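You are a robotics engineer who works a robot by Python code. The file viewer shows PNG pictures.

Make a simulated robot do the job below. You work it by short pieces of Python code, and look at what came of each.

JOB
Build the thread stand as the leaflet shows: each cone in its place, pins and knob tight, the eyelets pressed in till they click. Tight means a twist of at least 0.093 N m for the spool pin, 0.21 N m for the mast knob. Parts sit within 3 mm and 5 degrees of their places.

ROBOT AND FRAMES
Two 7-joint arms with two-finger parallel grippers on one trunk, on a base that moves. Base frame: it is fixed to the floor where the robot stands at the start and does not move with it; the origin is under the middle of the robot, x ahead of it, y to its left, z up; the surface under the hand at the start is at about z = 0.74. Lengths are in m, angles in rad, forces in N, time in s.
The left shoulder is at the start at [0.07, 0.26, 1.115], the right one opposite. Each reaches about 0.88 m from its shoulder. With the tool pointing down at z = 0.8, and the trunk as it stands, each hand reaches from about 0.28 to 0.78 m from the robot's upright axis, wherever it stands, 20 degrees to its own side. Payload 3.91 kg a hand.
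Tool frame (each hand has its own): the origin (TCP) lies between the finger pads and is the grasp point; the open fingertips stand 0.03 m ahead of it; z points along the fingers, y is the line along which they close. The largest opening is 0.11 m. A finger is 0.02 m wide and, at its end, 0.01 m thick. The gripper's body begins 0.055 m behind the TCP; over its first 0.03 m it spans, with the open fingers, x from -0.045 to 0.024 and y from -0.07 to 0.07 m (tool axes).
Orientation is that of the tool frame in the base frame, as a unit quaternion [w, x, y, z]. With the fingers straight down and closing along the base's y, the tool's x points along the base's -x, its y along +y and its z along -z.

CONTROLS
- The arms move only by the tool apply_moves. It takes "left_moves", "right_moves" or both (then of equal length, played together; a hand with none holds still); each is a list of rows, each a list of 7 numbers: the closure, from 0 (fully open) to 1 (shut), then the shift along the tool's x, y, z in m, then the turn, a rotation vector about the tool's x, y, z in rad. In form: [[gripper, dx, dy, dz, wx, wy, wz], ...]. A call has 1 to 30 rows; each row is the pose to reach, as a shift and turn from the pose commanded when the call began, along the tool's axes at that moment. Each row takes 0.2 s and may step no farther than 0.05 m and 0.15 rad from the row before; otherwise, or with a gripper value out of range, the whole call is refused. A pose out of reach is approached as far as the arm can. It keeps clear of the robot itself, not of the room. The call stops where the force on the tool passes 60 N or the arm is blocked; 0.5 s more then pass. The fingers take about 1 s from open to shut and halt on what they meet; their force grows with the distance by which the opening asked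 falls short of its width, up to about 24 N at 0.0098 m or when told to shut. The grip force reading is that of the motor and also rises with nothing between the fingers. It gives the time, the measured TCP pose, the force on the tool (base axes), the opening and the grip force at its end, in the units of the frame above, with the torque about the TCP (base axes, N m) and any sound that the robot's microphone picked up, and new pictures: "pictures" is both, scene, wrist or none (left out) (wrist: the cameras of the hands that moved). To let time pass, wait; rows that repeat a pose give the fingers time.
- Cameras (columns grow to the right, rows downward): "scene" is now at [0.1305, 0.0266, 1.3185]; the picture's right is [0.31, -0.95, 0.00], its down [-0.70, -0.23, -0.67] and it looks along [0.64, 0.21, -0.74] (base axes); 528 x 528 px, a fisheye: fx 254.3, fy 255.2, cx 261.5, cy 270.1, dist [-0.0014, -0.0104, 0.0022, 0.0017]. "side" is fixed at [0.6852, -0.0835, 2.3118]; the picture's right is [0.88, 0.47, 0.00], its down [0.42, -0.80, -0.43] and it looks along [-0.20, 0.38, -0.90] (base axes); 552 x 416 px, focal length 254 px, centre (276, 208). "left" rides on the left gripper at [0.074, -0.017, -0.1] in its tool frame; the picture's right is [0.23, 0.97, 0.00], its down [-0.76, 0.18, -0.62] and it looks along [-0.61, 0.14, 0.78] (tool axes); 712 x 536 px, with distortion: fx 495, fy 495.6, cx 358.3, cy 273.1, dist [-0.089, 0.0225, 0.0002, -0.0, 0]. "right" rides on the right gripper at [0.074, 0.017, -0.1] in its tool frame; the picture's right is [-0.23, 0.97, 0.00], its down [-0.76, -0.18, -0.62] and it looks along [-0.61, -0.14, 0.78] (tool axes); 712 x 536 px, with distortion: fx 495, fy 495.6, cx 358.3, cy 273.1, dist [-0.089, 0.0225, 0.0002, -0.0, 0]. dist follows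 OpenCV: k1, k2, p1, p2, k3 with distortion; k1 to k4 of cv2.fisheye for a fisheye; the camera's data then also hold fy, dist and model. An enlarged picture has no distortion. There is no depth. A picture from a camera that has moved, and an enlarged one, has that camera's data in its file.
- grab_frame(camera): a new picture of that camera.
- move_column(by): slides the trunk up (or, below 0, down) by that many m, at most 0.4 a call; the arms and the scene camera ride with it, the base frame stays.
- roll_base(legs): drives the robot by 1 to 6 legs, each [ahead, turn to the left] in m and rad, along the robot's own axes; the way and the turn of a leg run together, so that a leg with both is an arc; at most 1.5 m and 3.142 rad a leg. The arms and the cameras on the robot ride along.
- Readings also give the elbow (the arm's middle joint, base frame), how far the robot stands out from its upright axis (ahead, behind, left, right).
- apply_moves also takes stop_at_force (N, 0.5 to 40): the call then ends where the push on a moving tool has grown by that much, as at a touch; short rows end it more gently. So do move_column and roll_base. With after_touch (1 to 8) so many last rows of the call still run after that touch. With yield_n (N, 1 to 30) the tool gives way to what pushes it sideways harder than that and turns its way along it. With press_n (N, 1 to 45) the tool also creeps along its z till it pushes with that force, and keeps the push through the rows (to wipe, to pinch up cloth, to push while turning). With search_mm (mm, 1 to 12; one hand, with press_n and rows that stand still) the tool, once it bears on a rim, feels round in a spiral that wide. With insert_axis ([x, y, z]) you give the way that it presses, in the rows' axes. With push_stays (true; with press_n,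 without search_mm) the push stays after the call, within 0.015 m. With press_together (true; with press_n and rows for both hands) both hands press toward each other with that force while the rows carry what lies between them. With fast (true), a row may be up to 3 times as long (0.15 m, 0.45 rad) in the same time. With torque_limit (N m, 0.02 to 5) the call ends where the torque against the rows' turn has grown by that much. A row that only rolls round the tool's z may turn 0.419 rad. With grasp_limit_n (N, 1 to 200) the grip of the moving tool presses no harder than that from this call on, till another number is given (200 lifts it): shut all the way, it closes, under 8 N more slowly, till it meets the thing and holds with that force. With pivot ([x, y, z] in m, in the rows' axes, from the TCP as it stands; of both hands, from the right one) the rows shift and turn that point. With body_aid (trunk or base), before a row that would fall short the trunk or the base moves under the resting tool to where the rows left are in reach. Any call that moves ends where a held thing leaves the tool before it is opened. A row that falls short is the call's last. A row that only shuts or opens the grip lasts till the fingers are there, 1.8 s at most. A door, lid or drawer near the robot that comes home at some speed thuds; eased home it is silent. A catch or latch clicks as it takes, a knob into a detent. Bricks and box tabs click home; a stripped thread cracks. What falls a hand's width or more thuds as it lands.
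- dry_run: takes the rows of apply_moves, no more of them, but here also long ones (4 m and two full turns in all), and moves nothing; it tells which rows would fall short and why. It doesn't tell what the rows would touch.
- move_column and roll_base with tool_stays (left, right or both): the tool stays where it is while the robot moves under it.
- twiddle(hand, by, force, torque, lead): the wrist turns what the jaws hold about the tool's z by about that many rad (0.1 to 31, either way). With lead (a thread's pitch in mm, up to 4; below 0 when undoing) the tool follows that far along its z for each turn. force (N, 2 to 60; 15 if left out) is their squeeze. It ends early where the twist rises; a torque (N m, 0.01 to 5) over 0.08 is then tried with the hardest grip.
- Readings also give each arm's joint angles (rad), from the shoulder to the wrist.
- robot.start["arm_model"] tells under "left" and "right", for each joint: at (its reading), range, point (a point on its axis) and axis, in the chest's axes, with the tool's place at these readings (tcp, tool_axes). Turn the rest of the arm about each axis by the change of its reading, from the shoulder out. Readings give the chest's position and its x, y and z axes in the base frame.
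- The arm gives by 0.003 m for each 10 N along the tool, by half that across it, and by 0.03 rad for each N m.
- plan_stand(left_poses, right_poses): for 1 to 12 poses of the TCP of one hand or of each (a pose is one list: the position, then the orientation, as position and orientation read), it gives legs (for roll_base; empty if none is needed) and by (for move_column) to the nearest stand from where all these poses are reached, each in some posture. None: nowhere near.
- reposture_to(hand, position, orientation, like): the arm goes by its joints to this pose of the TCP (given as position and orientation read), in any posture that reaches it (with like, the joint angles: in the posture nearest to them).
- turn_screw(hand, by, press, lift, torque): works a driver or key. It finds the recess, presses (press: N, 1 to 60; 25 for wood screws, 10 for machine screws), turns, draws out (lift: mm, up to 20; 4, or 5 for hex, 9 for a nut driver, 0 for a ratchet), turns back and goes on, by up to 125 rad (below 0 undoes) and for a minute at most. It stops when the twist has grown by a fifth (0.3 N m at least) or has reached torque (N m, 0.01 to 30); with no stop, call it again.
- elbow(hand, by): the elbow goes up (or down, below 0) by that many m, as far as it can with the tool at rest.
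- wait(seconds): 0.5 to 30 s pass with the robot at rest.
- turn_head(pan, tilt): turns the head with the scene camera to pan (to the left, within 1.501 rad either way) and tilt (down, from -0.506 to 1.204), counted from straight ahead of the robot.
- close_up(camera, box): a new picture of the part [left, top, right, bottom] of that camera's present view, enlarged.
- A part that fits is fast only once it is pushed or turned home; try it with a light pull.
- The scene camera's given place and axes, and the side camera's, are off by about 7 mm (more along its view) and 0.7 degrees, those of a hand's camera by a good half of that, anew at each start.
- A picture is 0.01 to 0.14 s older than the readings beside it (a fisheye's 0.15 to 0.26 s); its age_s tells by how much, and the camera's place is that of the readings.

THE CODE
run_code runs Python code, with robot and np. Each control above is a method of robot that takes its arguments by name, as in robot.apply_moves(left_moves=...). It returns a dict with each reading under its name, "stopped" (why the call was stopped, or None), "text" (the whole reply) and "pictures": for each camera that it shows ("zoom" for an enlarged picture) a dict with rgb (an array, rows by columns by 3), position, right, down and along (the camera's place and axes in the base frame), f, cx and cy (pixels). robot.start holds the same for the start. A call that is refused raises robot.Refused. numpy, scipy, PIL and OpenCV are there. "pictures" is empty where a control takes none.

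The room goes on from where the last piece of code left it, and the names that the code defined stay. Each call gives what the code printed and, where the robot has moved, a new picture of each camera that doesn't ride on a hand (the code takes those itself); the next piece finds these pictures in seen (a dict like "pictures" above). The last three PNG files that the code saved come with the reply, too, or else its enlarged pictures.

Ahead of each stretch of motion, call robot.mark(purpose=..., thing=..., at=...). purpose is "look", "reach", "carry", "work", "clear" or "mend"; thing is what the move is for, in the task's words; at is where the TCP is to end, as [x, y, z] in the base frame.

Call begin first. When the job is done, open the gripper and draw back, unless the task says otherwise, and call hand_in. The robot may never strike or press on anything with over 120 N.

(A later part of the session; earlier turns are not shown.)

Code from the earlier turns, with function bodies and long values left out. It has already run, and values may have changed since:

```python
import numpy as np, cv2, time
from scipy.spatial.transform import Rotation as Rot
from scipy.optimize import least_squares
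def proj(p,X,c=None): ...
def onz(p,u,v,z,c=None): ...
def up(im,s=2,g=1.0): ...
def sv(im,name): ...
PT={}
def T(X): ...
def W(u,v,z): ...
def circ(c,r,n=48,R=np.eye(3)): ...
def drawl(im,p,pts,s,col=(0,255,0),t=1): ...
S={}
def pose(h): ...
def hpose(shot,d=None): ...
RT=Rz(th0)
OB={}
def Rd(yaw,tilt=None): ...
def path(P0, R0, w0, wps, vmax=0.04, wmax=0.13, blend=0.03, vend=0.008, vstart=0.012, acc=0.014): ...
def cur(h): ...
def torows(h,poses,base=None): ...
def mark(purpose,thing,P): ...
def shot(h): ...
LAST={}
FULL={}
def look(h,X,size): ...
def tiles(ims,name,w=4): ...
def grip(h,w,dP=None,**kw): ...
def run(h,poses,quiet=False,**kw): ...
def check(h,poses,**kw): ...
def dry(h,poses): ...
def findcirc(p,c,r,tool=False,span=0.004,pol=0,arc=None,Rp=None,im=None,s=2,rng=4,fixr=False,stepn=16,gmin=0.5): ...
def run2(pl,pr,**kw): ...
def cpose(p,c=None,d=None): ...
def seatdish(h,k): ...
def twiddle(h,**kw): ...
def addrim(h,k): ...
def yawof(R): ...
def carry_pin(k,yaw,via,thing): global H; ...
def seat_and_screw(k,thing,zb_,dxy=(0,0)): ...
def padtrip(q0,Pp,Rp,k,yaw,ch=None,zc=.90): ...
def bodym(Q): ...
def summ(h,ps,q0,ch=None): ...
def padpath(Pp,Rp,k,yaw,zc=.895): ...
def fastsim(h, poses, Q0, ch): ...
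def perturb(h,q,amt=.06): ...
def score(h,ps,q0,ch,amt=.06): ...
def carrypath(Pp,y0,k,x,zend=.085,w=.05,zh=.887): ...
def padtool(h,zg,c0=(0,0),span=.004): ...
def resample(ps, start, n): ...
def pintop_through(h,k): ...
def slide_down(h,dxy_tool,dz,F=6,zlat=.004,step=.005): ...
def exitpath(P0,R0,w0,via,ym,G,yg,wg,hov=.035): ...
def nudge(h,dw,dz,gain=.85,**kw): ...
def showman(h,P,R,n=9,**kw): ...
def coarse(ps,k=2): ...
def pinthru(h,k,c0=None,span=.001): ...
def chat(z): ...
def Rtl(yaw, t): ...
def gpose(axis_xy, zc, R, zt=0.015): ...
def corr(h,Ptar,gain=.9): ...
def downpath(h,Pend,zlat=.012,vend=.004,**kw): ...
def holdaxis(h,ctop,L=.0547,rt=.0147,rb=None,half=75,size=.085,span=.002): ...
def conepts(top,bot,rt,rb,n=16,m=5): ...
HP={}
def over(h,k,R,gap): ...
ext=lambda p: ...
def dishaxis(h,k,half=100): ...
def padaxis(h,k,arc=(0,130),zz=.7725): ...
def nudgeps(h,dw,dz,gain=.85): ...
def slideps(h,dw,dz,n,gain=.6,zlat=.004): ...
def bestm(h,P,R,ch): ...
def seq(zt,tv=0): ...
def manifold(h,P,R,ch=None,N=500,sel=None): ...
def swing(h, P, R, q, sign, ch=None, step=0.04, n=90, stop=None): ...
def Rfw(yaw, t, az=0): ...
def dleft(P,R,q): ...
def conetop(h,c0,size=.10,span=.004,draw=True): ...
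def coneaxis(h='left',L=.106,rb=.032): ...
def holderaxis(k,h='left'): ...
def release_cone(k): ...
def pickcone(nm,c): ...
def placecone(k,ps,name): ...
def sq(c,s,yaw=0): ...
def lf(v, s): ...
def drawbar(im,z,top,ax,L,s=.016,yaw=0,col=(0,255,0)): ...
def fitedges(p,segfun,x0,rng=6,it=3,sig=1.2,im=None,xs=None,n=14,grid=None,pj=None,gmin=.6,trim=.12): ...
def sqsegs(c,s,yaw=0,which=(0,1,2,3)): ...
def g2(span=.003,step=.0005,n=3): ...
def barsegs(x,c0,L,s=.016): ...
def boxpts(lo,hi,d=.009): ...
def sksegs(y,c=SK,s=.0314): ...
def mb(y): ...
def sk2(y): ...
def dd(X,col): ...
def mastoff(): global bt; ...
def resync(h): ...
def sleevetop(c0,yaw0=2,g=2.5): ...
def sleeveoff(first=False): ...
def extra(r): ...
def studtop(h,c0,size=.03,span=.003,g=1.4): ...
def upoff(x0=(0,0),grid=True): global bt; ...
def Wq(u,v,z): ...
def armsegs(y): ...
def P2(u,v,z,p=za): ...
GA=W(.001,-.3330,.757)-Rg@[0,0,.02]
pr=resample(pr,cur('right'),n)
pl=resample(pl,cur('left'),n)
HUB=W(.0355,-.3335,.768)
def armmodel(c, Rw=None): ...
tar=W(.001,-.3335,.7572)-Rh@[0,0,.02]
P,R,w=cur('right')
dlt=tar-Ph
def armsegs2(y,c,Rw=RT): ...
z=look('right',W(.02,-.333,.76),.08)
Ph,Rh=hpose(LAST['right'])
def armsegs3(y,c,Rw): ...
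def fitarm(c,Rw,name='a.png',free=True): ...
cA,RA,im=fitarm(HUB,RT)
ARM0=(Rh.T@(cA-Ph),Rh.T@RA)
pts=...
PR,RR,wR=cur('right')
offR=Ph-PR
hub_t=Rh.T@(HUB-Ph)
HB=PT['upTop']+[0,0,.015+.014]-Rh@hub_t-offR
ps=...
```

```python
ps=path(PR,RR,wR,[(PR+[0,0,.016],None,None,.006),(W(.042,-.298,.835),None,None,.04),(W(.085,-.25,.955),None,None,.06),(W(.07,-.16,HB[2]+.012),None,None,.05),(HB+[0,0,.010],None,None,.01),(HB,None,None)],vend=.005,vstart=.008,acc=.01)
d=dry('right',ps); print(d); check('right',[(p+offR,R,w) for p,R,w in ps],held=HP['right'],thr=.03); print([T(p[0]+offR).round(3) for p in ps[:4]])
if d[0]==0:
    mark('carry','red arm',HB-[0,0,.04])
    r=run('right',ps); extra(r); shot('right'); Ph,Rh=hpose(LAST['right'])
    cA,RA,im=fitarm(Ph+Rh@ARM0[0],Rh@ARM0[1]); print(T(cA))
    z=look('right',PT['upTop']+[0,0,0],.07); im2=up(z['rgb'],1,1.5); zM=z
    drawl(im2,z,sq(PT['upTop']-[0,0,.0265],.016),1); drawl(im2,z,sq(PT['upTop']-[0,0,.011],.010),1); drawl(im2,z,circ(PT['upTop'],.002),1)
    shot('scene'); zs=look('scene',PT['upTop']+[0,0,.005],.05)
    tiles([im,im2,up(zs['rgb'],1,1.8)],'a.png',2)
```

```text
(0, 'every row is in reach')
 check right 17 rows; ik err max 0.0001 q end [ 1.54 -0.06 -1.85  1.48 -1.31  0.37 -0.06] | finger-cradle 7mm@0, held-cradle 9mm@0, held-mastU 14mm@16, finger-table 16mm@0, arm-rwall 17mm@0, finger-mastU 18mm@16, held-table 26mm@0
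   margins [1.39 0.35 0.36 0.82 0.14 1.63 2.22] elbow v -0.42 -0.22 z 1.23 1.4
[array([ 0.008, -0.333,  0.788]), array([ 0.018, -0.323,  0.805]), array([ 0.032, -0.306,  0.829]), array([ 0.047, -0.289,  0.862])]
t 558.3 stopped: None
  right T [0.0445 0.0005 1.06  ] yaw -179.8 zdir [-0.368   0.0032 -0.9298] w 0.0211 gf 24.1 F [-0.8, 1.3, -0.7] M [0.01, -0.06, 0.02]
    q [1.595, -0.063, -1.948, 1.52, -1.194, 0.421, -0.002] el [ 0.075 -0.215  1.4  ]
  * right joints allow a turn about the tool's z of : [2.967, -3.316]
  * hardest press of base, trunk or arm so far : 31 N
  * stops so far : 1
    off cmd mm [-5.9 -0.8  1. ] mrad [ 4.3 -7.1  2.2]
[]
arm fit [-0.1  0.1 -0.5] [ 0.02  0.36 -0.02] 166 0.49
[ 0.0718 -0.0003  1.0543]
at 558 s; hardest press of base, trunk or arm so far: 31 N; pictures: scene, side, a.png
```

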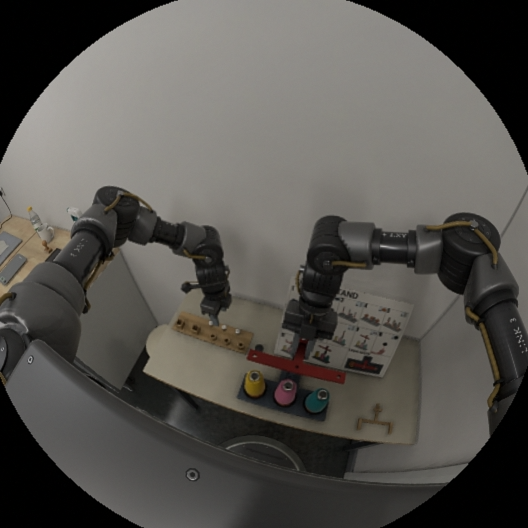

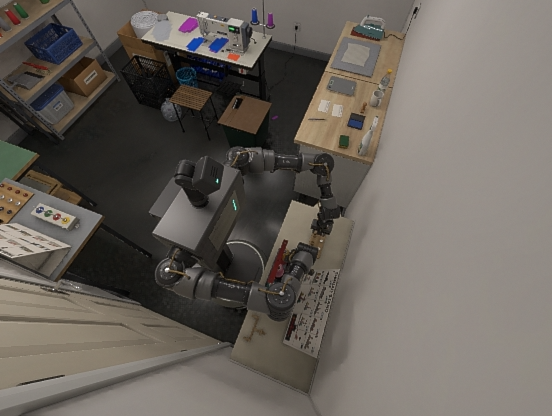

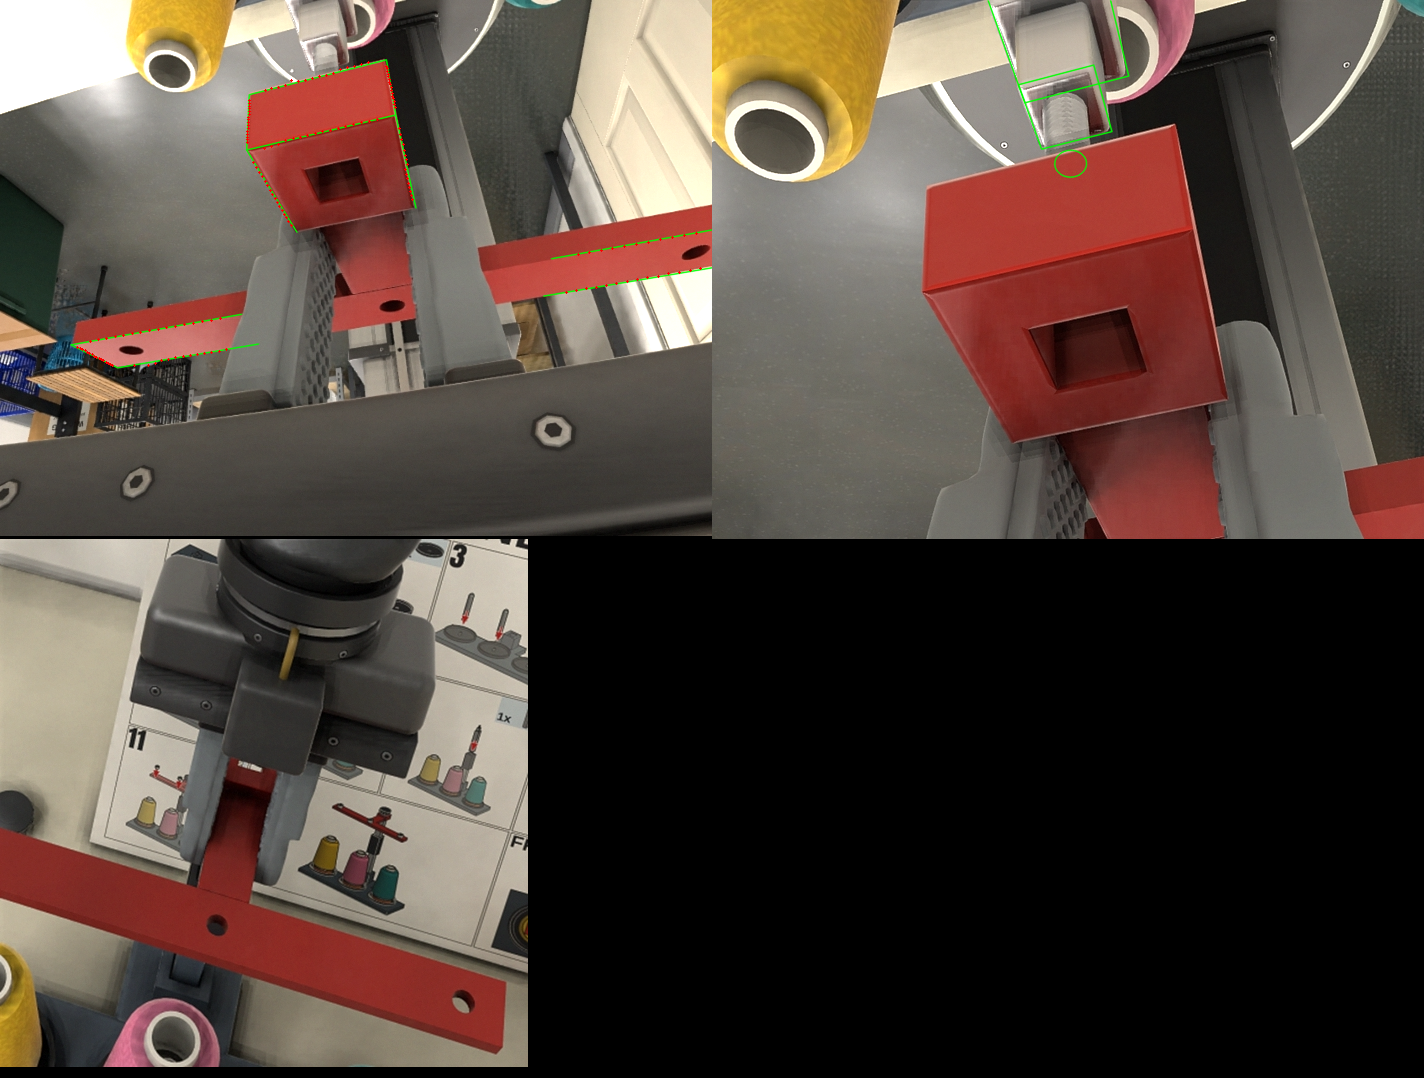

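```python
def hubsegs(y,c,Rw):
    c=c+RT@[y[0],y[1],0]; f=lambda u,v,z:c+Rw@np.array([u,v,z])
    return [(f(.014,.014,-.015),f(.014,-.014,-.015)),(f(.014,.014,0),f(.014,.014,-.015)),(f(.014,-.014,0),f(.014,-.014,-.015)),(f(.014,.014,0),f(-.014,.014,0)),(f(.014,-.014,0),f(-.014,-.014,0)),(f(-.014,.014,0),f(-.014,-.014,0))]
def hubfit(c0,Rw):
    z=look('right',c0-[0,0,.005],.055); im=up(z['rgb'],1,1.5)
    def f(y): return hubsegs(y,c0+[0,0,y[2]],Rw)
    y,n,e=fitedges(z,f,[0,0,0],im=im,rng=6,it=4); c=c0+RT@y; print('hub',T(c),(y*1e3).round(1),n,round(e,2)); return c,im
cH,i1=hubfit(cA,RA); print('arm rot deg (u,v,z)',np.degrees(Rot.from_matrix(RT.T@RA).as_rotvec()).round(2))
z=look('right',PT['upTop']-[0,0,.012],.03); im=up(z['rgb'],1,1.2)
drawl(im,z,sq(PT['upTop']-[0,0,.0265],.016),1); drawl(im,z,sq(PT['upTop']-[0,0,.011],.010),1); drawl(im,z,circ(PT['upTop']-[0,0,.011],.003),1); zM=z
tiles([i1,im],'a.png',2)
```

```text
hub [ 0.0729 -0.0005  1.055 ] [ 1.2 -0.2  0.7] 84 0.89
arm rot deg (u,v,z) [-0.17 -0.11  0.63]
at 558 s; hardest press of base, trunk or arm so far: 31 N; pictures: a.png
```

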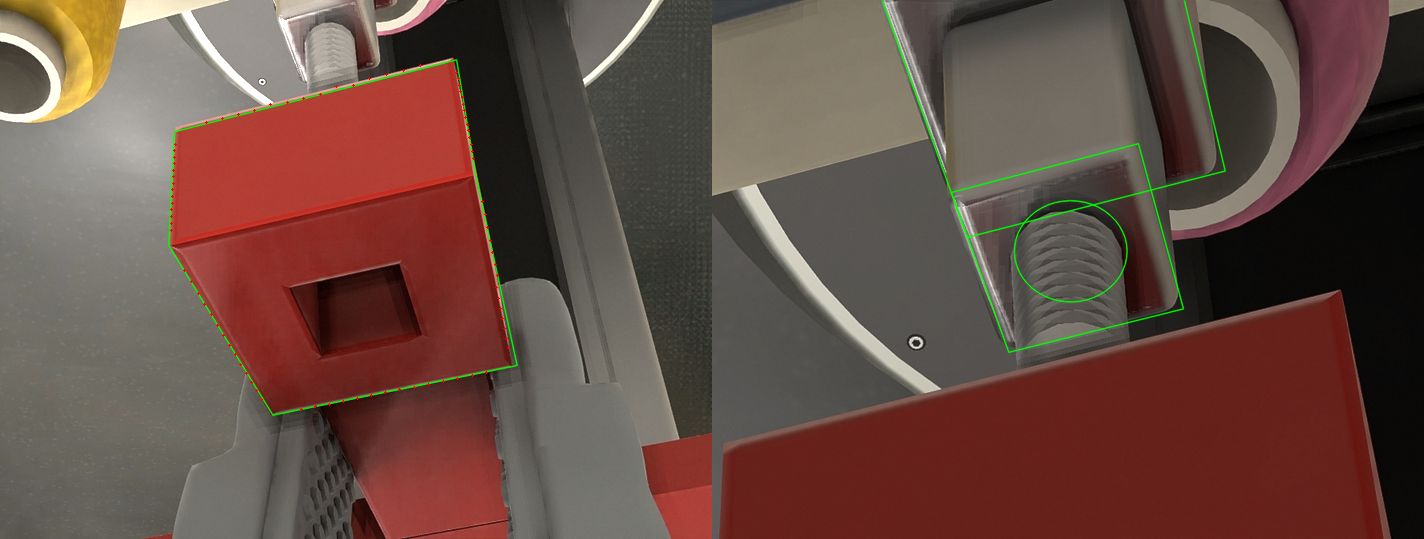

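```python
ps=slideps('right',RT@np.array([.0014,.0005,0]),.021,3,gain=1.,zlat=.008)
r=run('right',ps,stop_at_force=4); Ph0,Rh0=Ph,Rh
shot('right'); Ph,Rh=hpose(LAST['right']); cH=Ph+Rh@(Rh0.T@(W(.0724,-.0004,1.0547)-Ph0)); RA=Rh@Rh0.T@RA; print('hub',T(cH))
z=look('right',cH-[0,0,.015],.06); im=up(z['rgb'],1,1.4)
for L in armmodel(cH,RA)[:3]: drawl(im,z,L,1)
m=np.array([*cH[:2],1.0255]); drawbar(im,z,m-[0,0,.0265],[0,0,1],.03,.016,0,(255,255,0)); drawl(im,z,circ(m,.002),1,(255,255,0))
z2=look('right',cH,.025); im2=up(z2['rgb'],1,2.); drawl(im2,z2,armmodel(cH,RA)[1],1); drawl(im2,z2,circ(m,.002),1,(255,255,0))
tiles([im,im2],'a.png',2)
```

```text
t 559.7 stopped: None
  right T [0.0471 0.0009 1.0409] yaw -179.8 zdir [-0.368   0.0032 -0.9298] w 0.0211 gf 23.9 F [0.2, 0.1, -0.6] M [-0.01, 0.01, -0.03]
    q [1.562, -0.075, -1.972, 1.482, -1.178, 0.401, -0.026] el [ 0.075 -0.208  1.385]
  * right joints allow a turn about the tool's z of : [3.142, -3.316]
  * hardest press of base, trunk or arm so far : 31 N
  * stops so far : 1
    off cmd mm [-4.7 -0.8  2.9] mrad [ 4.3 -7.1  2.2]
hub [0.0739 0.0003 1.0357]
at 560 s; hardest press of base, trunk or arm so far: 31 N; pictures: scene, side, a.png
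```

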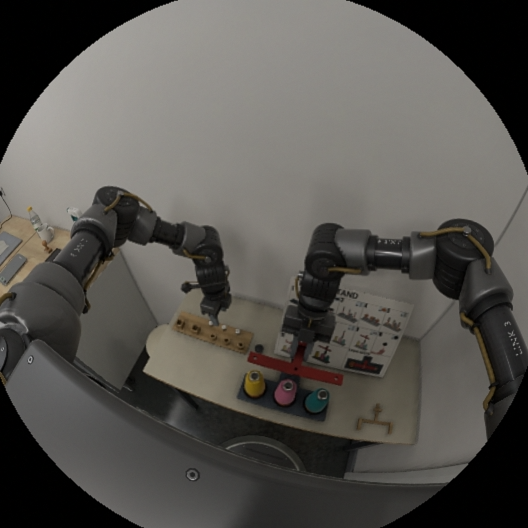

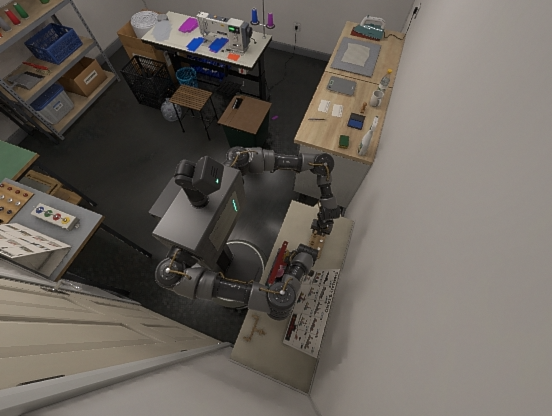

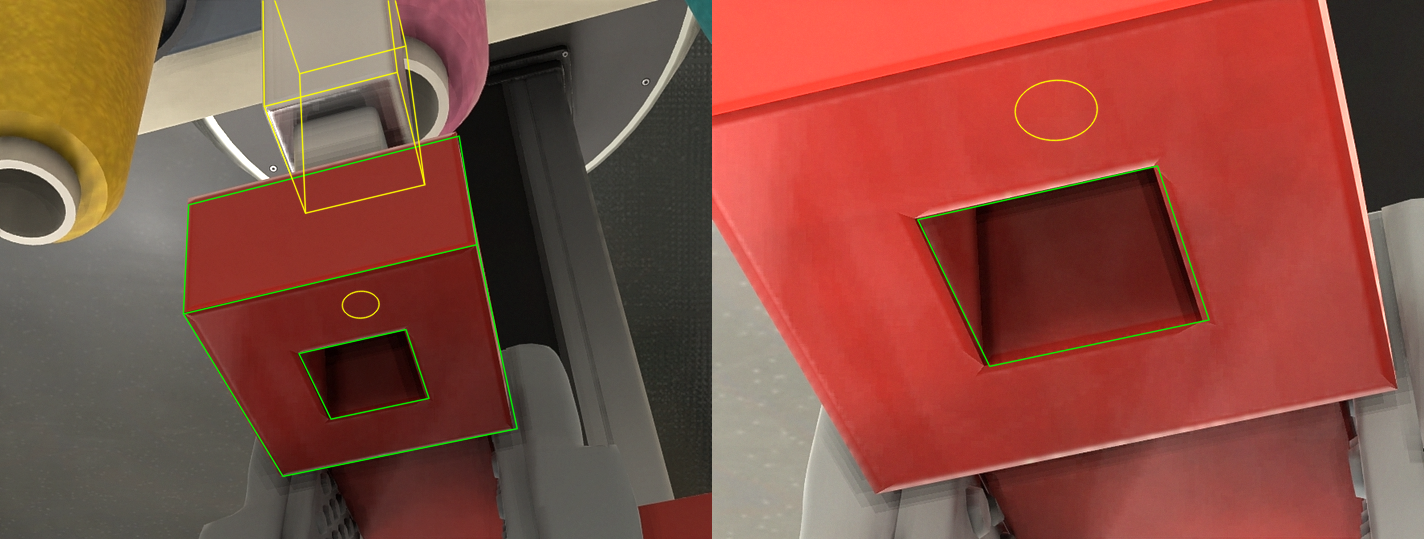

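```python
ps=slideps('right',np.zeros(3),.028,6,zlat=.004)
r=run('right',ps,stop_at_force=5); Ph0,Rh0=Ph,Rh
shot('right'); Ph,Rh=hpose(LAST['right']); cH=Ph+Rh@(Rh0.T@(cH-Ph0)); RA=Rh@Rh0.T@RA; print('hub',T(cH))
cA2,RA2,i1=fitarm(cH,RA); print(T(cA2),np.degrees(Rot.from_matrix(RT.T@RA2).as_rotvec()).round(2))
z=look('right',cH-[0,0,.005],.05); im=up(z['rgb'],1,1.5)
for L in armmodel(cH,RA)[:3]: drawl(im,z,L,1)
tiles([im,i1],'a.png',2)
```

```text
t 561.7 stopped: stopped in row 8 (right hand): the force on the tool changed by as much as was asked; the commanded pose now lies on the row's line, as far along as the tool got
  right T [0.0477 0.0001 1.0222] yaw -179.8 zdir [-0.368   0.0032 -0.9298] w 0.0211 gf 24.0 F [-0.1, 0.1, -0.6] M [0.01, -0.04, -0.01]
    q [1.527, -0.086, -1.997, 1.445, -1.164, 0.384, -0.051] el [ 0.077 -0.207  1.37 ]
  * right joints allow a turn about the tool's z of : [3.142, -3.316]
  * hardest press of base, trunk or arm so far : 31 N
  * stops so far : 1
    off cmd mm [-4.1 -1.6 12.2] mrad [ 4.3 -7.1  2.2]
hub [ 0.074  -0.0004  1.0166]
arm fit [-0.7  0.1 -0.2] [-0.03 -0.32 -0.07] 168 0.46
[ 0.0732 -0.0003  1.0164] [-0.11 -0.44  0.6 ]
at 562 s; hardest press of base, trunk or arm so far: 31 N; pictures: scene, side, a.png
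```

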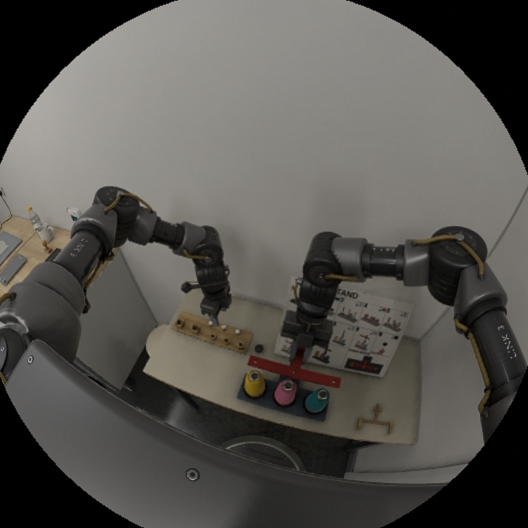

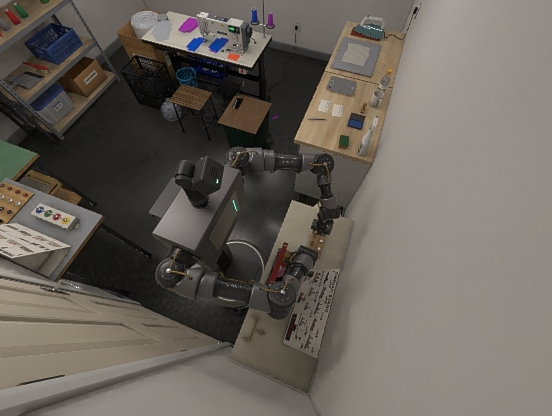

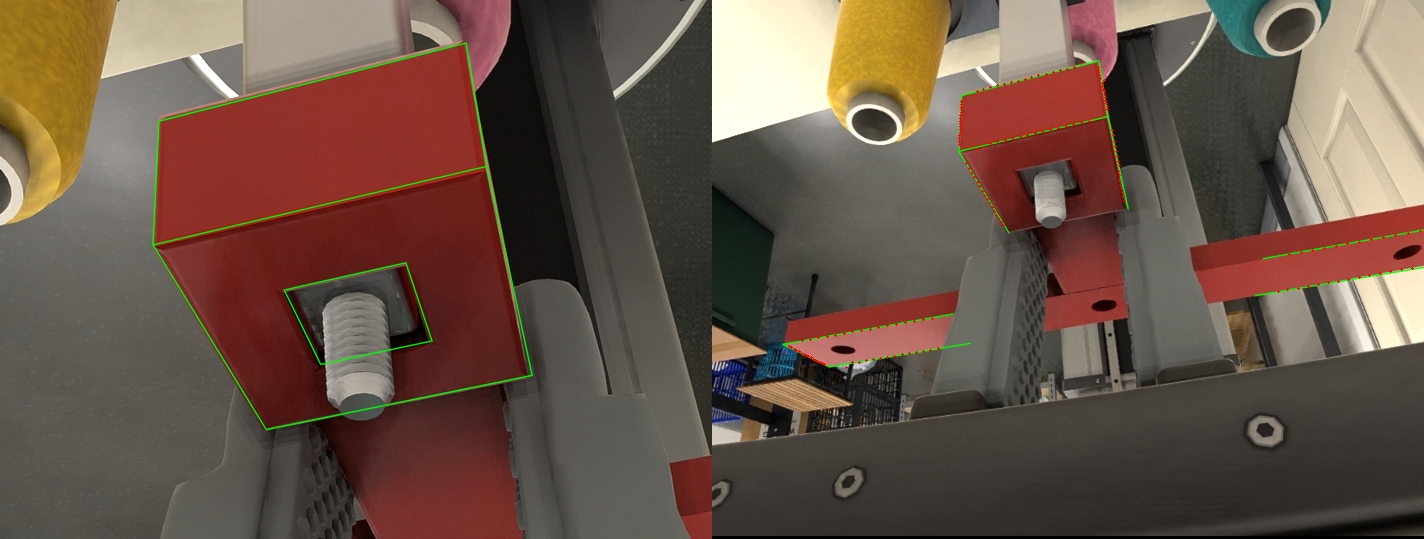

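```python
mark('clear','red arm',pose('right')[0])
r=grip('right',.042); shot('right'); Ph,Rh=hpose(LAST['right'])
cA2,RA2,i1=fitarm(cA2-[0,0,.001],RA2); print(T(cA2),np.degrees(Rot.from_matrix(RT.T@RA2).as_rotvec()).round(2))
z=look('right',cA2-[0,0,.005],.05); im=up(z['rgb'],1,1.5)
for L in armmodel(cA2,RA2)[:3]: drawl(im,z,L,1)
cs_,i3,_=studtop('right',PT['upTop'],.03)
tiles([im,i1,i3],'a.png',2)
```

```text
t 562.3 stopped: None
  right T [0.0477 0.0002 1.0221] yaw -179.8 zdir [-0.3698  0.0033 -0.9291] w 0.0419 gf 0.0 F [-0.4, 0.1, -0.3] M [0.0, -0.01, -0.01]
    q [1.525, -0.086, -1.998, 1.442, -1.164, 0.386, -0.052] el [ 0.074 -0.21   1.371]
  * right joints allow a turn about the tool's z of : [3.142, -3.316]
  * hardest press of base, trunk or arm so far : 31 N
  * stops so far : 1
    off cmd mm [-4.1 -1.5 -0.1] mrad [ 4.5 -5.2  2.2]
arm fit [-0.6  0.  -0.5] [ 0.06 -0.26 -0.14] 96 0.44
[ 0.0726 -0.0003  1.0149] [-0.05 -0.7   0.46]
stud [ 0.0766 -0.0006  1.0255] 16 in tool [ 0.0261  0.0003 -0.0139]
at 562 s; hardest press of base, trunk or arm so far: 31 N; pictures: scene, side, a.png
```

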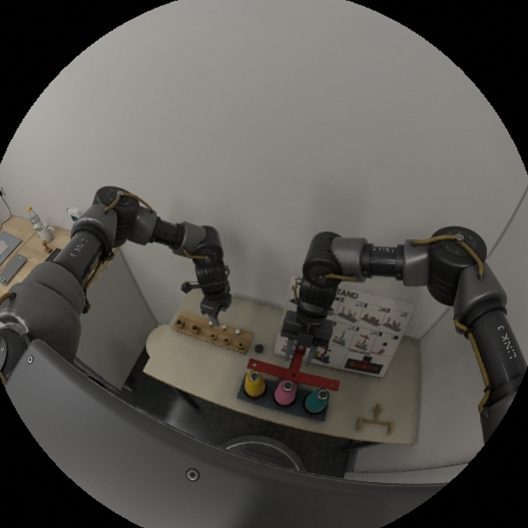

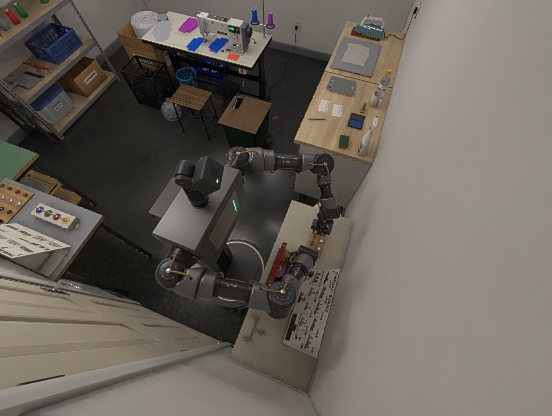

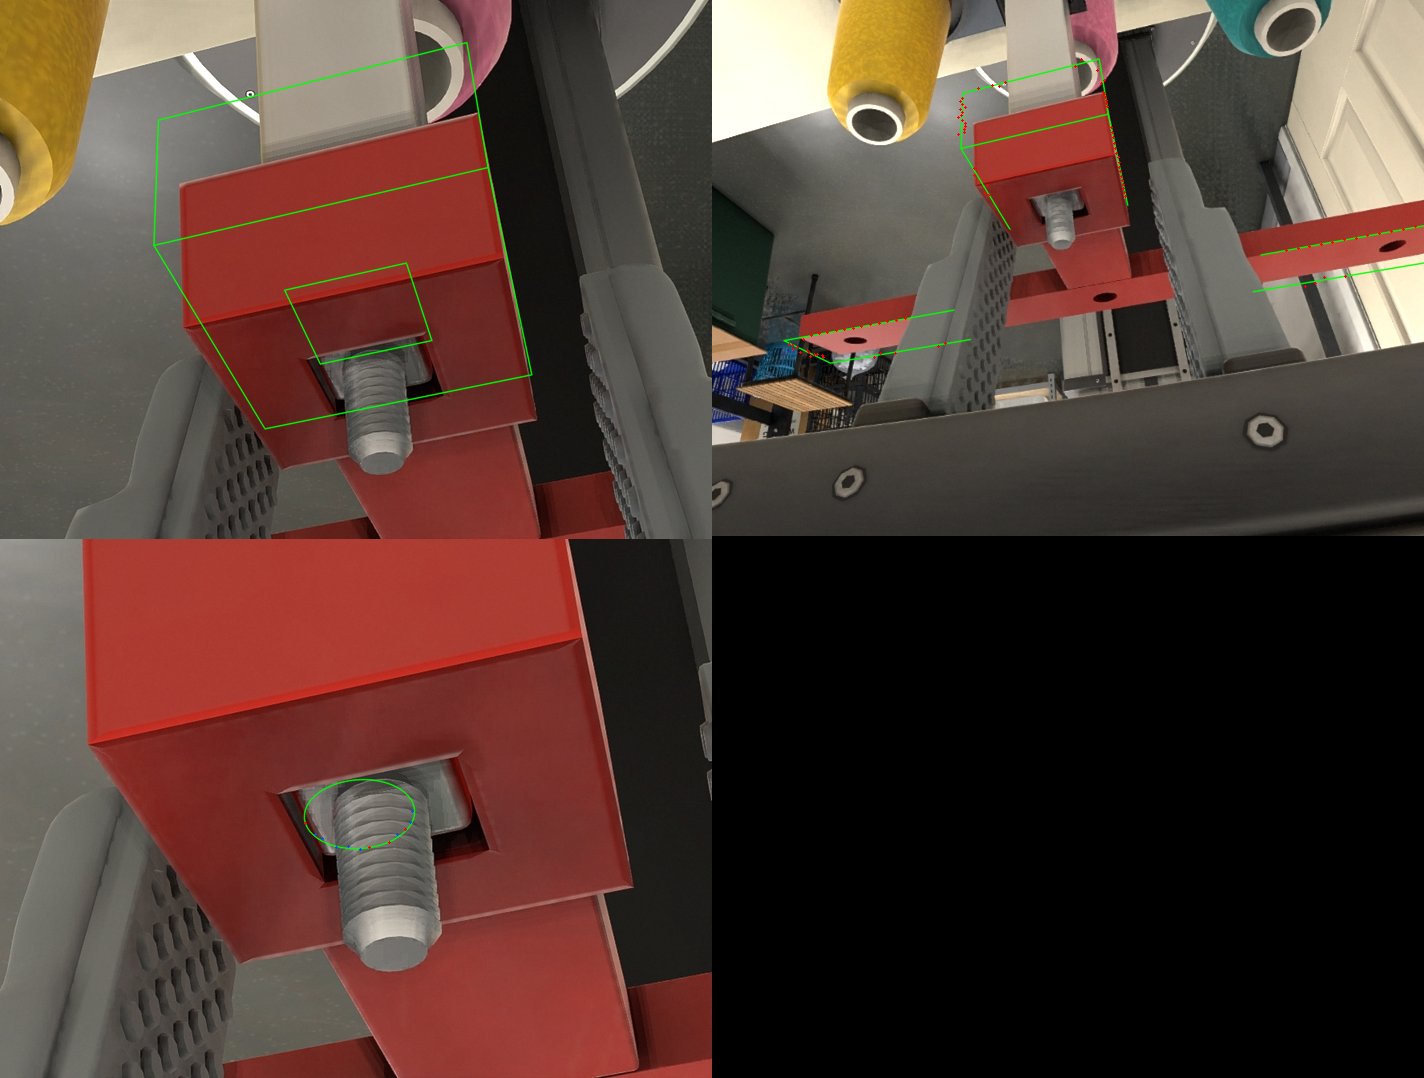

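```python
p=FULL['right']
def armpts(y,c=W(.0726,0,1.0155)):
    Rr=RT@Rot.from_rotvec(np.radians(y[3:6])).as_matrix(); return (c+RT@y[:3]),Rr
# hand-read points in the full picture: hub corners, bar holes
obs=[((.014,.014,0),(975-712,186)),((.014,-.014,0),(1115-712,157)),((.014,.014,-.0155),(974-712,125)),((.014,-.014,-.0155),(1107-712,94)),((-.014,-.014,0),(1130-712,227)),((-.075,0,-.007),(1105-712,297)),((-.075,.1,-.007),(855-712,341)),((-.075,-.1,-.007),(1393-712,246))]
def res(y):
    c,Rr=armpts(y); return (proj(p,np.array([c+Rr@np.array(a) for a,b in obs]))-np.array([b for a,b in obs])).ravel()
so=least_squares(res,np.zeros(6),x_scale=[1e-3]*3+[1]*3); print(so.x,np.abs(so.fun).max())
cA3,RA3=armpts(so.x); cA3,RA3,i1=fitarm(cA3,RA3); print(T(cA3),np.degrees(Rot.from_matrix(RT.T@RA3).as_rotvec()).round(2))
z=look('right',cA3+[0,0,.008],.03); im=up(z['rgb'],1,1.4)
cs_,r1,n1,_=findcirc(z,W(.0665,0,1.0252),.0019,span=.002,im=im,s=1,rng=4,arc=(180,130)); print(T(cs_),r1,n1)
shot('side'); zs=look('side',W(.05,0,.93),.3); tiles([i1,im,up(zs['rgb'],1,1.5)],'a.png',2)
```

```text
[-0.0092  0.0002 -0.0003  0.367  -5.5143 -0.4094] 2.863565730527739
arm fit [ 2.7 -0.6  1.9] [-0.35 -0.27  0.91] 161 0.39
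[ 0.0661 -0.0004  1.0171] [-0.02 -5.79  0.49]
[ 0.0673 -0.0003  1.0252] 0.001889878597349271 20
at 562 s; hardest press of base, trunk or arm so far: 31 N; pictures: a.png
```

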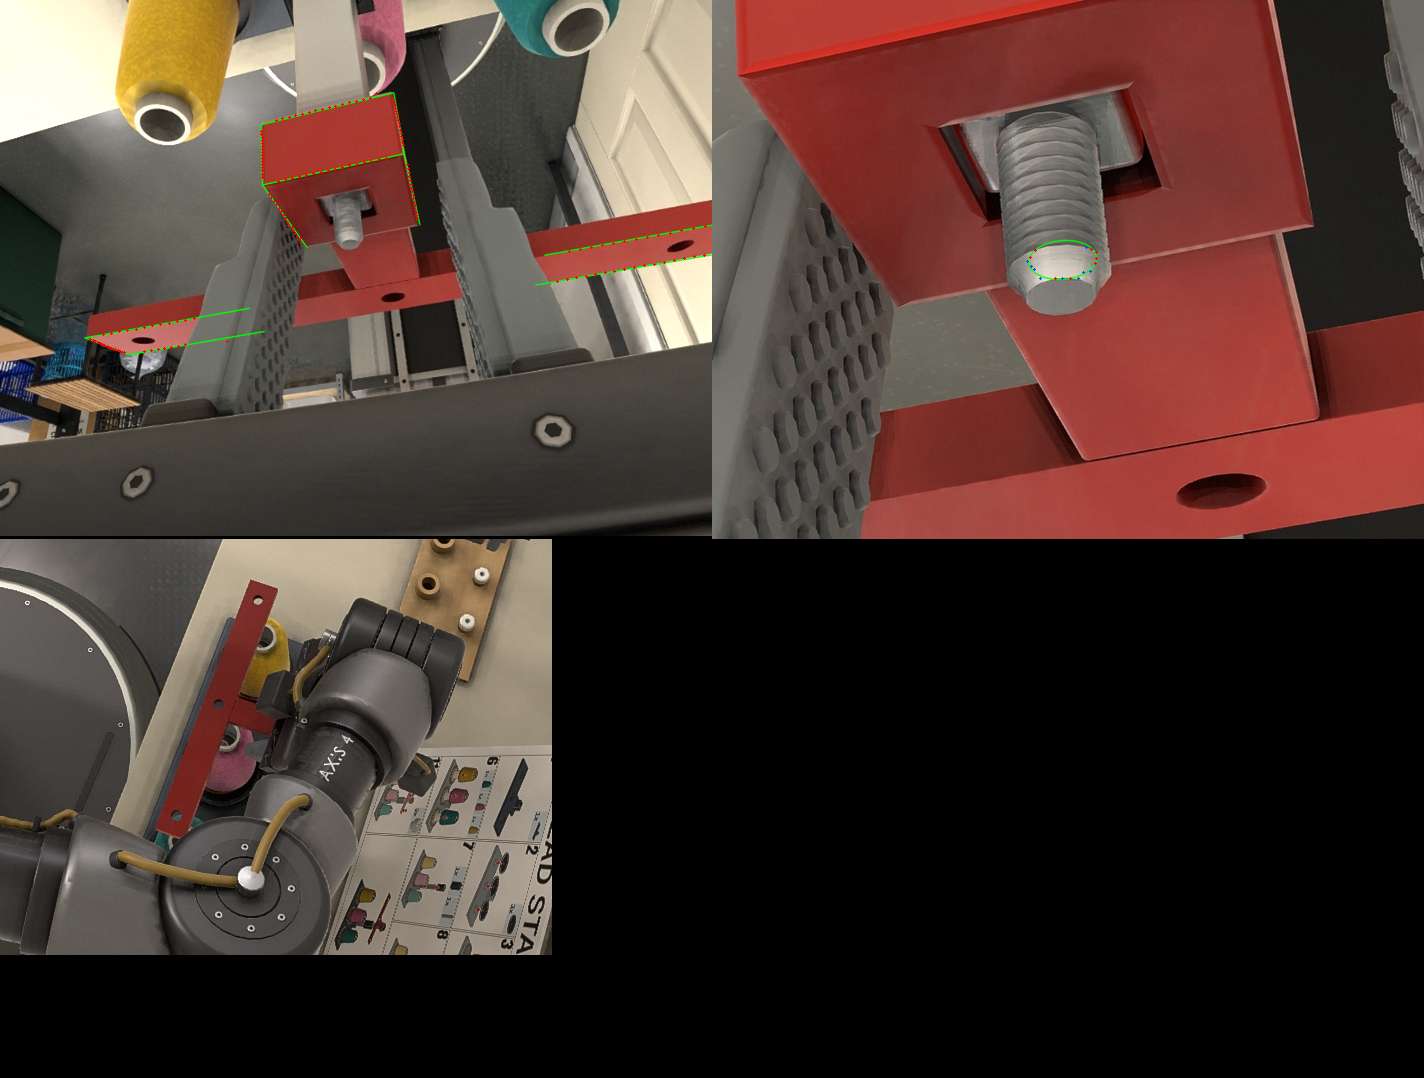

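```python
PT['upTop']=W(.0647,-.0003,1.0252)
OB['mastU']=('cyl',.068,0,.93,1.0255,.015,.015); OB['hubB']=('box',(.05,-.016,.997),(.082,.016,1.019)); OB['stemB']=('box',(0,-.013,.99),(.05,.013,1.009)); OB['barB']=('box',(-.024,-.117,.99),(.006,.117,1.004))
PR,RR,wR=cur('right'); PL,RL,wL=cur('left')
pr=path(PR,RR,wR,[(PR+RT@[.012,0,.055],None,None,.02),(W(.10,-.15,1.085),None,None,.05),(W(.125,-.285,1.05),Rfw(160,22,200),None)])
GK=np.array([*PT['knob'][:2],.774])
pl=path(PL,RL,wL,[(W(.152,.16,.87),Rd(-90),.052,.04),(GK+[0,0,.036],None,None)],vend=.005)
pl=[(PL,RL,wL)]*4+resample(pl,cur('left'),len(pr)-4)
t=robot.dry_run(left_moves=torows('left',pl),right_moves=torows('right',pr))['text']; print(len(pr),t)
check('right',pr,thr=.03); check('left',pl+[(GK,Rd(-90),.052)],thr=.03)
```

```text
11 every row is in reach
 check right 11 rows; ik err max 0.0000 q end [ 1.67  0.38 -2.19  1.46 -1.3   0.4  -0.22] | finger-hubB 4mm@0, finger-mastU 6mm@0, finger-stemB 7mm@0
   margins [1.28 0.31 0.37 0.95 0.16 1.53 2.78] elbow v -0.38 -0.2 z 1.39 1.43
 check left 12 rows; ik err max 0.0000 q end [ 1.08  0.06 -2.19  0.85 -0.78  0.    0.97] | finger-table 4mm@11, body-leaf 10mm@11, finger-knob 10mm@11, finger-rack 28mm@11
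   margins [1.54 0.47 0.37 0.82 0.54 1.9  1.91] elbow v 0.25 0.42 z 1.21 1.34
at 562 s; hardest press of base, trunk or arm so far: 31 N; pictures: scene, side
```

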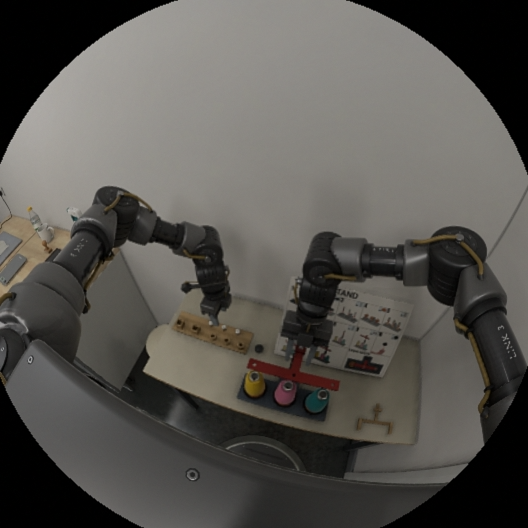

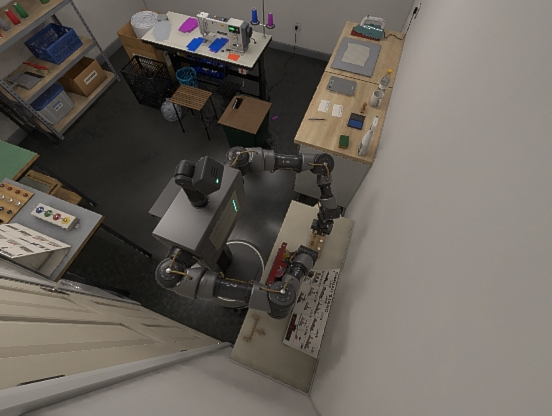

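```python
pr=path(PR,RR,wR,[(PR+RT@[.008,0,.066],None,None,.02),(W(.10,-.15,1.09),None,None,.05),(W(.125,-.285,1.05),Rfw(160,22,200),None)])
pl=path(PL,RL,wL,[(W(.152,.16,.87),Rd(-90),.052,.04),(GK+[0,0,.036],None,None)],vend=.005)
pl=[(PL,RL,wL)]*4+resample(pl,cur('left'),len(pr)-4)
t=robot.dry_run(left_moves=torows('left',pl),right_moves=torows('right',pr))['text']; print(len(pr),t)
if 'every row' in t:
    mark('reach','knob',GK)
    r=run2(pl,pr); shot('left')
    z=look('left',PT['knob']-[0,0,.004],.05); im=up(z['rgb'],1,2.5)
    cK,r1,n1,_=findcirc(z,PT['knob'],.0150,span=.003,im=im,s=1,rng=5,arc=(180,100)); print(T(cK),r1,n1)
    tiles([im,FULL['left']['rgb']],'a.png',2); sv(up(z['rgb'],2,3),'b.png')
```

```text
12 every row is in reach
t 565.3 stopped: None
  left T [0.1522 0.1361 0.8116] yaw -90.1 zdir [-0.0032 -0.0055 -1.    ] w 0.052 gf 0.2 F [-0.3, 0.2, -0.2] M [0.0, 0.01, 0.05]
    q [1.161, 0.138, -2.135, 1.047, -0.843, -0.068, 1.019] el [0.051 0.279 1.235]
  right T [ 0.1211 -0.2872  1.05  ] yaw 158.0 zdir [-0.3442 -0.127  -0.9303] w 0.0419 gf 0.0 F [-0.5, 0.2, 0.5] M [0.01, -0.01, -0.02]
    q [1.703, 0.375, -2.257, 1.513, -1.229, 0.414, -0.178] el [ 0.059 -0.382  1.429]
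  * left joints allow a turn about the tool's z of : [4.189, -4.712]
  * right joints allow a turn about the tool's z of : [3.142, -2.967]
  * hardest press of base, trunk or arm so far : 31 N
  * stops so far : 1
[0.1516 0.1349 0.7556] 0.015343285076958545 58
at 565 s; hardest press of base, trunk or arm so far: 31 N; pictures: scene, side, a.png, b.png
```

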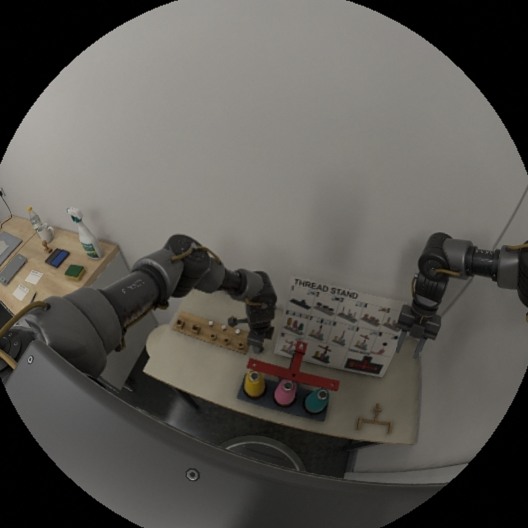

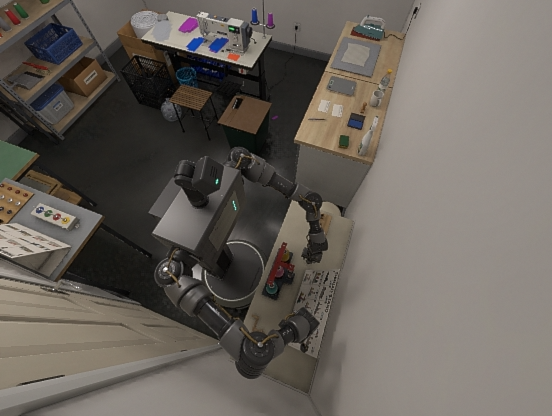

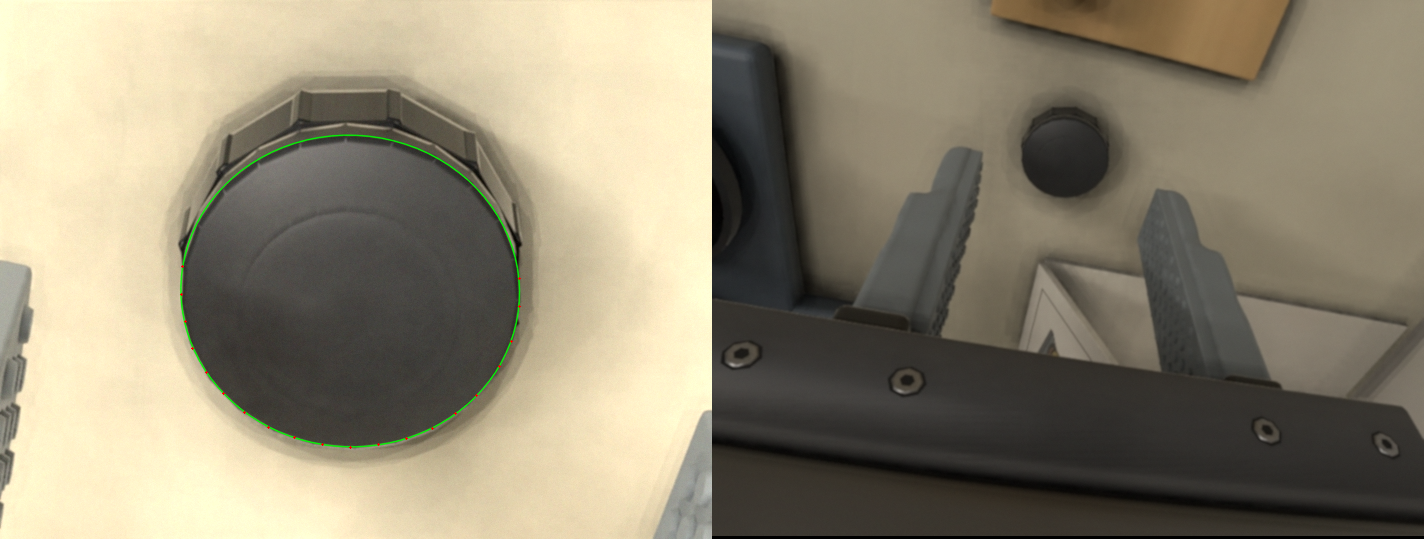

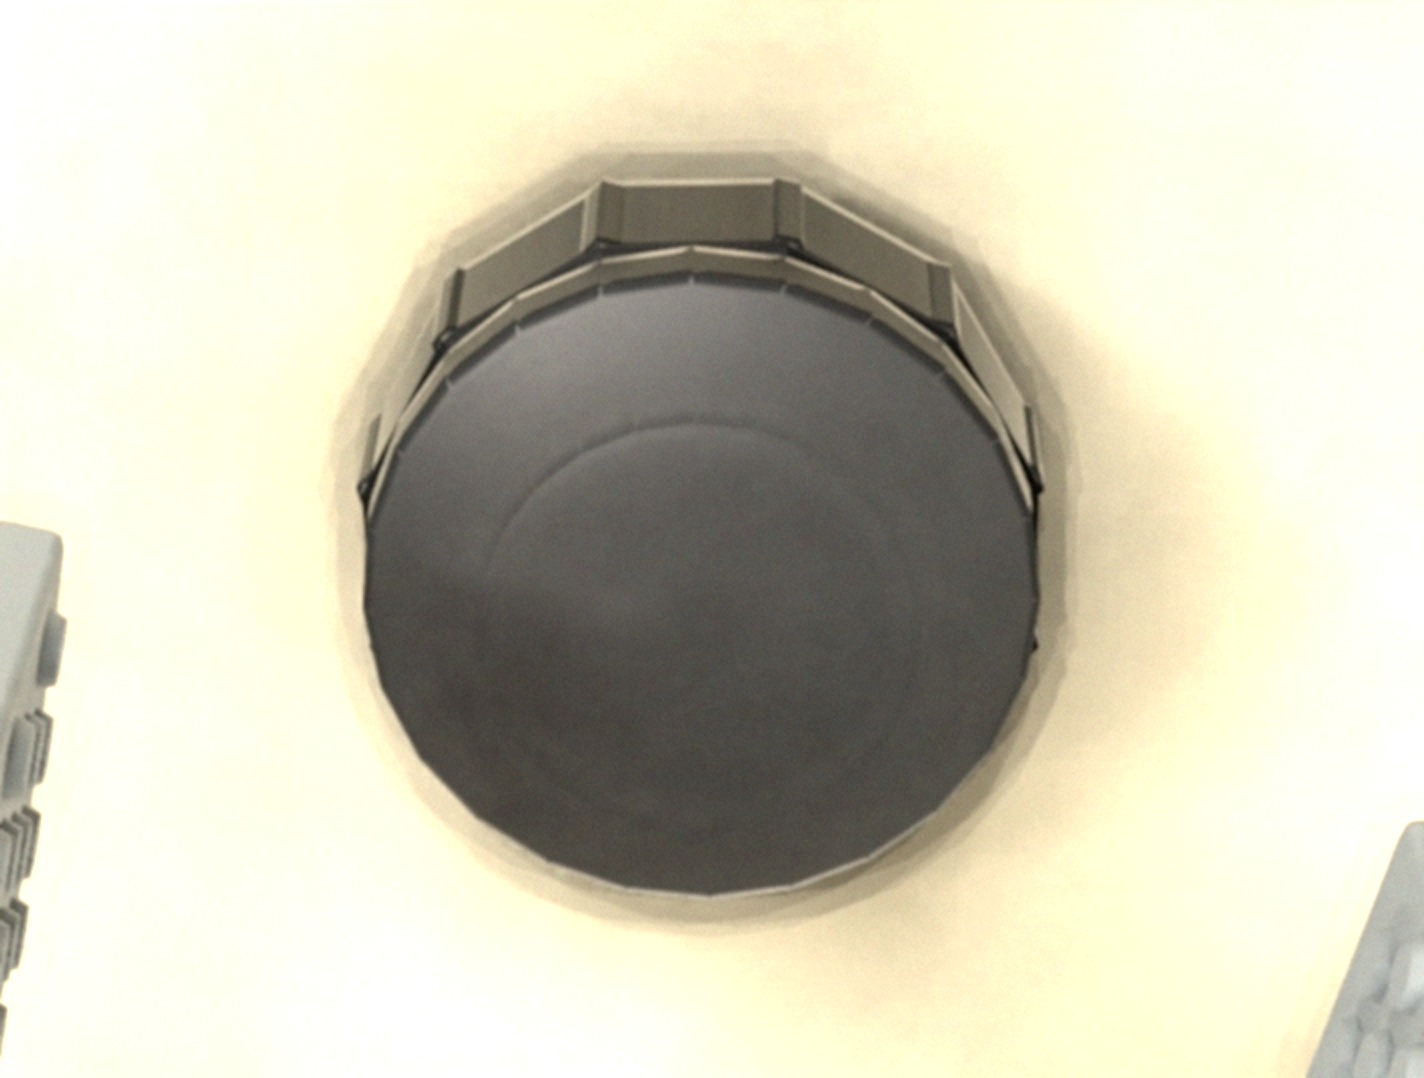

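```python
A=np.array([T(onz(z,u/2,v/2,.74)) for u,v in ((452,272),(607,183),(790,182),(945,266))]); print(A)
ang=[np.degrees(np.arctan2(*(p[:2]-T(cK)[:2])[::-1])) for p in A]; print(ang,[np.hypot(*(p[:2]-T(cK)[:2])) for p in A])
fl=np.mean(ang); yawK=-90+((fl+15)%30-15); print('flat normal',fl,'yaw',yawK)
Ph,Rh=hpose(LAST['left']); P,R,w=cur('left'); Rk=Rot.from_rotvec([0,0,np.radians(yawK-yawof(Rh))]).as_matrix()@R
# straighten the small lean left from the presses
Rk=Rot.from_rotvec(np.cross(Rh[:,2],[0,0,-1.])).as_matrix()@Rk
tar=np.array([*cK[:2],.7738])+Rd(yawK)@[.0013,0,0]; e=corr('left',tar,.85); m=e.copy(); m[2]=P[2]-.016
ps=path(P,R,w,[(m,Rk,.048,.006),(e,None,None)],vend=.004); print(len(ps),dry('left',ps)); check('left',ps,thr=.025)
r=run('left',ps)
def knobtop(c0,span=.003):
    z=look('left',c0-[0,0,.004],.05); im=up(z['rgb'],1,2.5); o=cpose(z)[0]
    c,r1,n1,_=findcirc(z,c0,.0153,span=span,im=im,s=1,rng=5,arc=(180,95)); Ph,Rh=hpose(LAST['left']); print('knob',T(c),'r %.2f'%(r1*1e3),n1,'in tool',Rh.T@(c-Ph)); return c,im
shot('left'); cK,im=knobtop(cK); sv(im,'a.png')
```

```text
[[0.1381 0.141  0.74  ]
 [0.1443 0.1468 0.74  ]
 [0.1525 0.1488 0.74  ]
 [0.1606 0.1466 0.74  ]]
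[np.float64(155.81503256433822), np.float64(121.62189797177908), np.float64(86.23068440637098), np.float64(52.53654902443946)] [np.float64(0.014875461808675704), np.float64(0.013982627759401692), np.float64(0.013914803643351677), np.float64(0.014693099692861368)]
flat normal 104.05104099173194 yaw -75.94895900826806
5 (0, 'every row is in reach')
 check left 5 rows; ik err max 0.0000 q end [ 1.05  0.08 -2.1   0.83 -0.82 -0.05  1.14] | finger-table 2mm@4, finger-knob 8mm@4, body-leaf 14mm@0, finger-rack 19mm@4
   margins [1.83 0.48 0.44 0.79 0.61 1.92 1.83] elbow v 0.25 0.27 z 1.2 1.23
t 566.6 stopped: None
  left T [0.1513 0.135  0.7736] yaw -76.0 zdir [-0.0017  0.0042 -1.    ] w 0.0486 gf 0.0 F [0.4, -0.4, 0.3] M [-0.01, -0.01, 0.05]
    q [1.052, 0.087, -2.082, 0.843, -0.833, -0.063, 1.131] el [0.031 0.255 1.201]
  * left joints allow a turn about the tool's z of : [4.363, -4.363]
  * hardest press of base, trunk or arm so far : 31 N
  * stops so far : 1
    off cmd mm [-0.1 -1.3  1. ] mrad [-1.   5.1 -1.8]
knob [0.1519 0.1345 0.7556] r 15.25 58 in tool [-0.001  -0.0003  0.0178]
at 567 s; hardest press of base, trunk or arm so far: 31 N; pictures: scene, side, a.png
```

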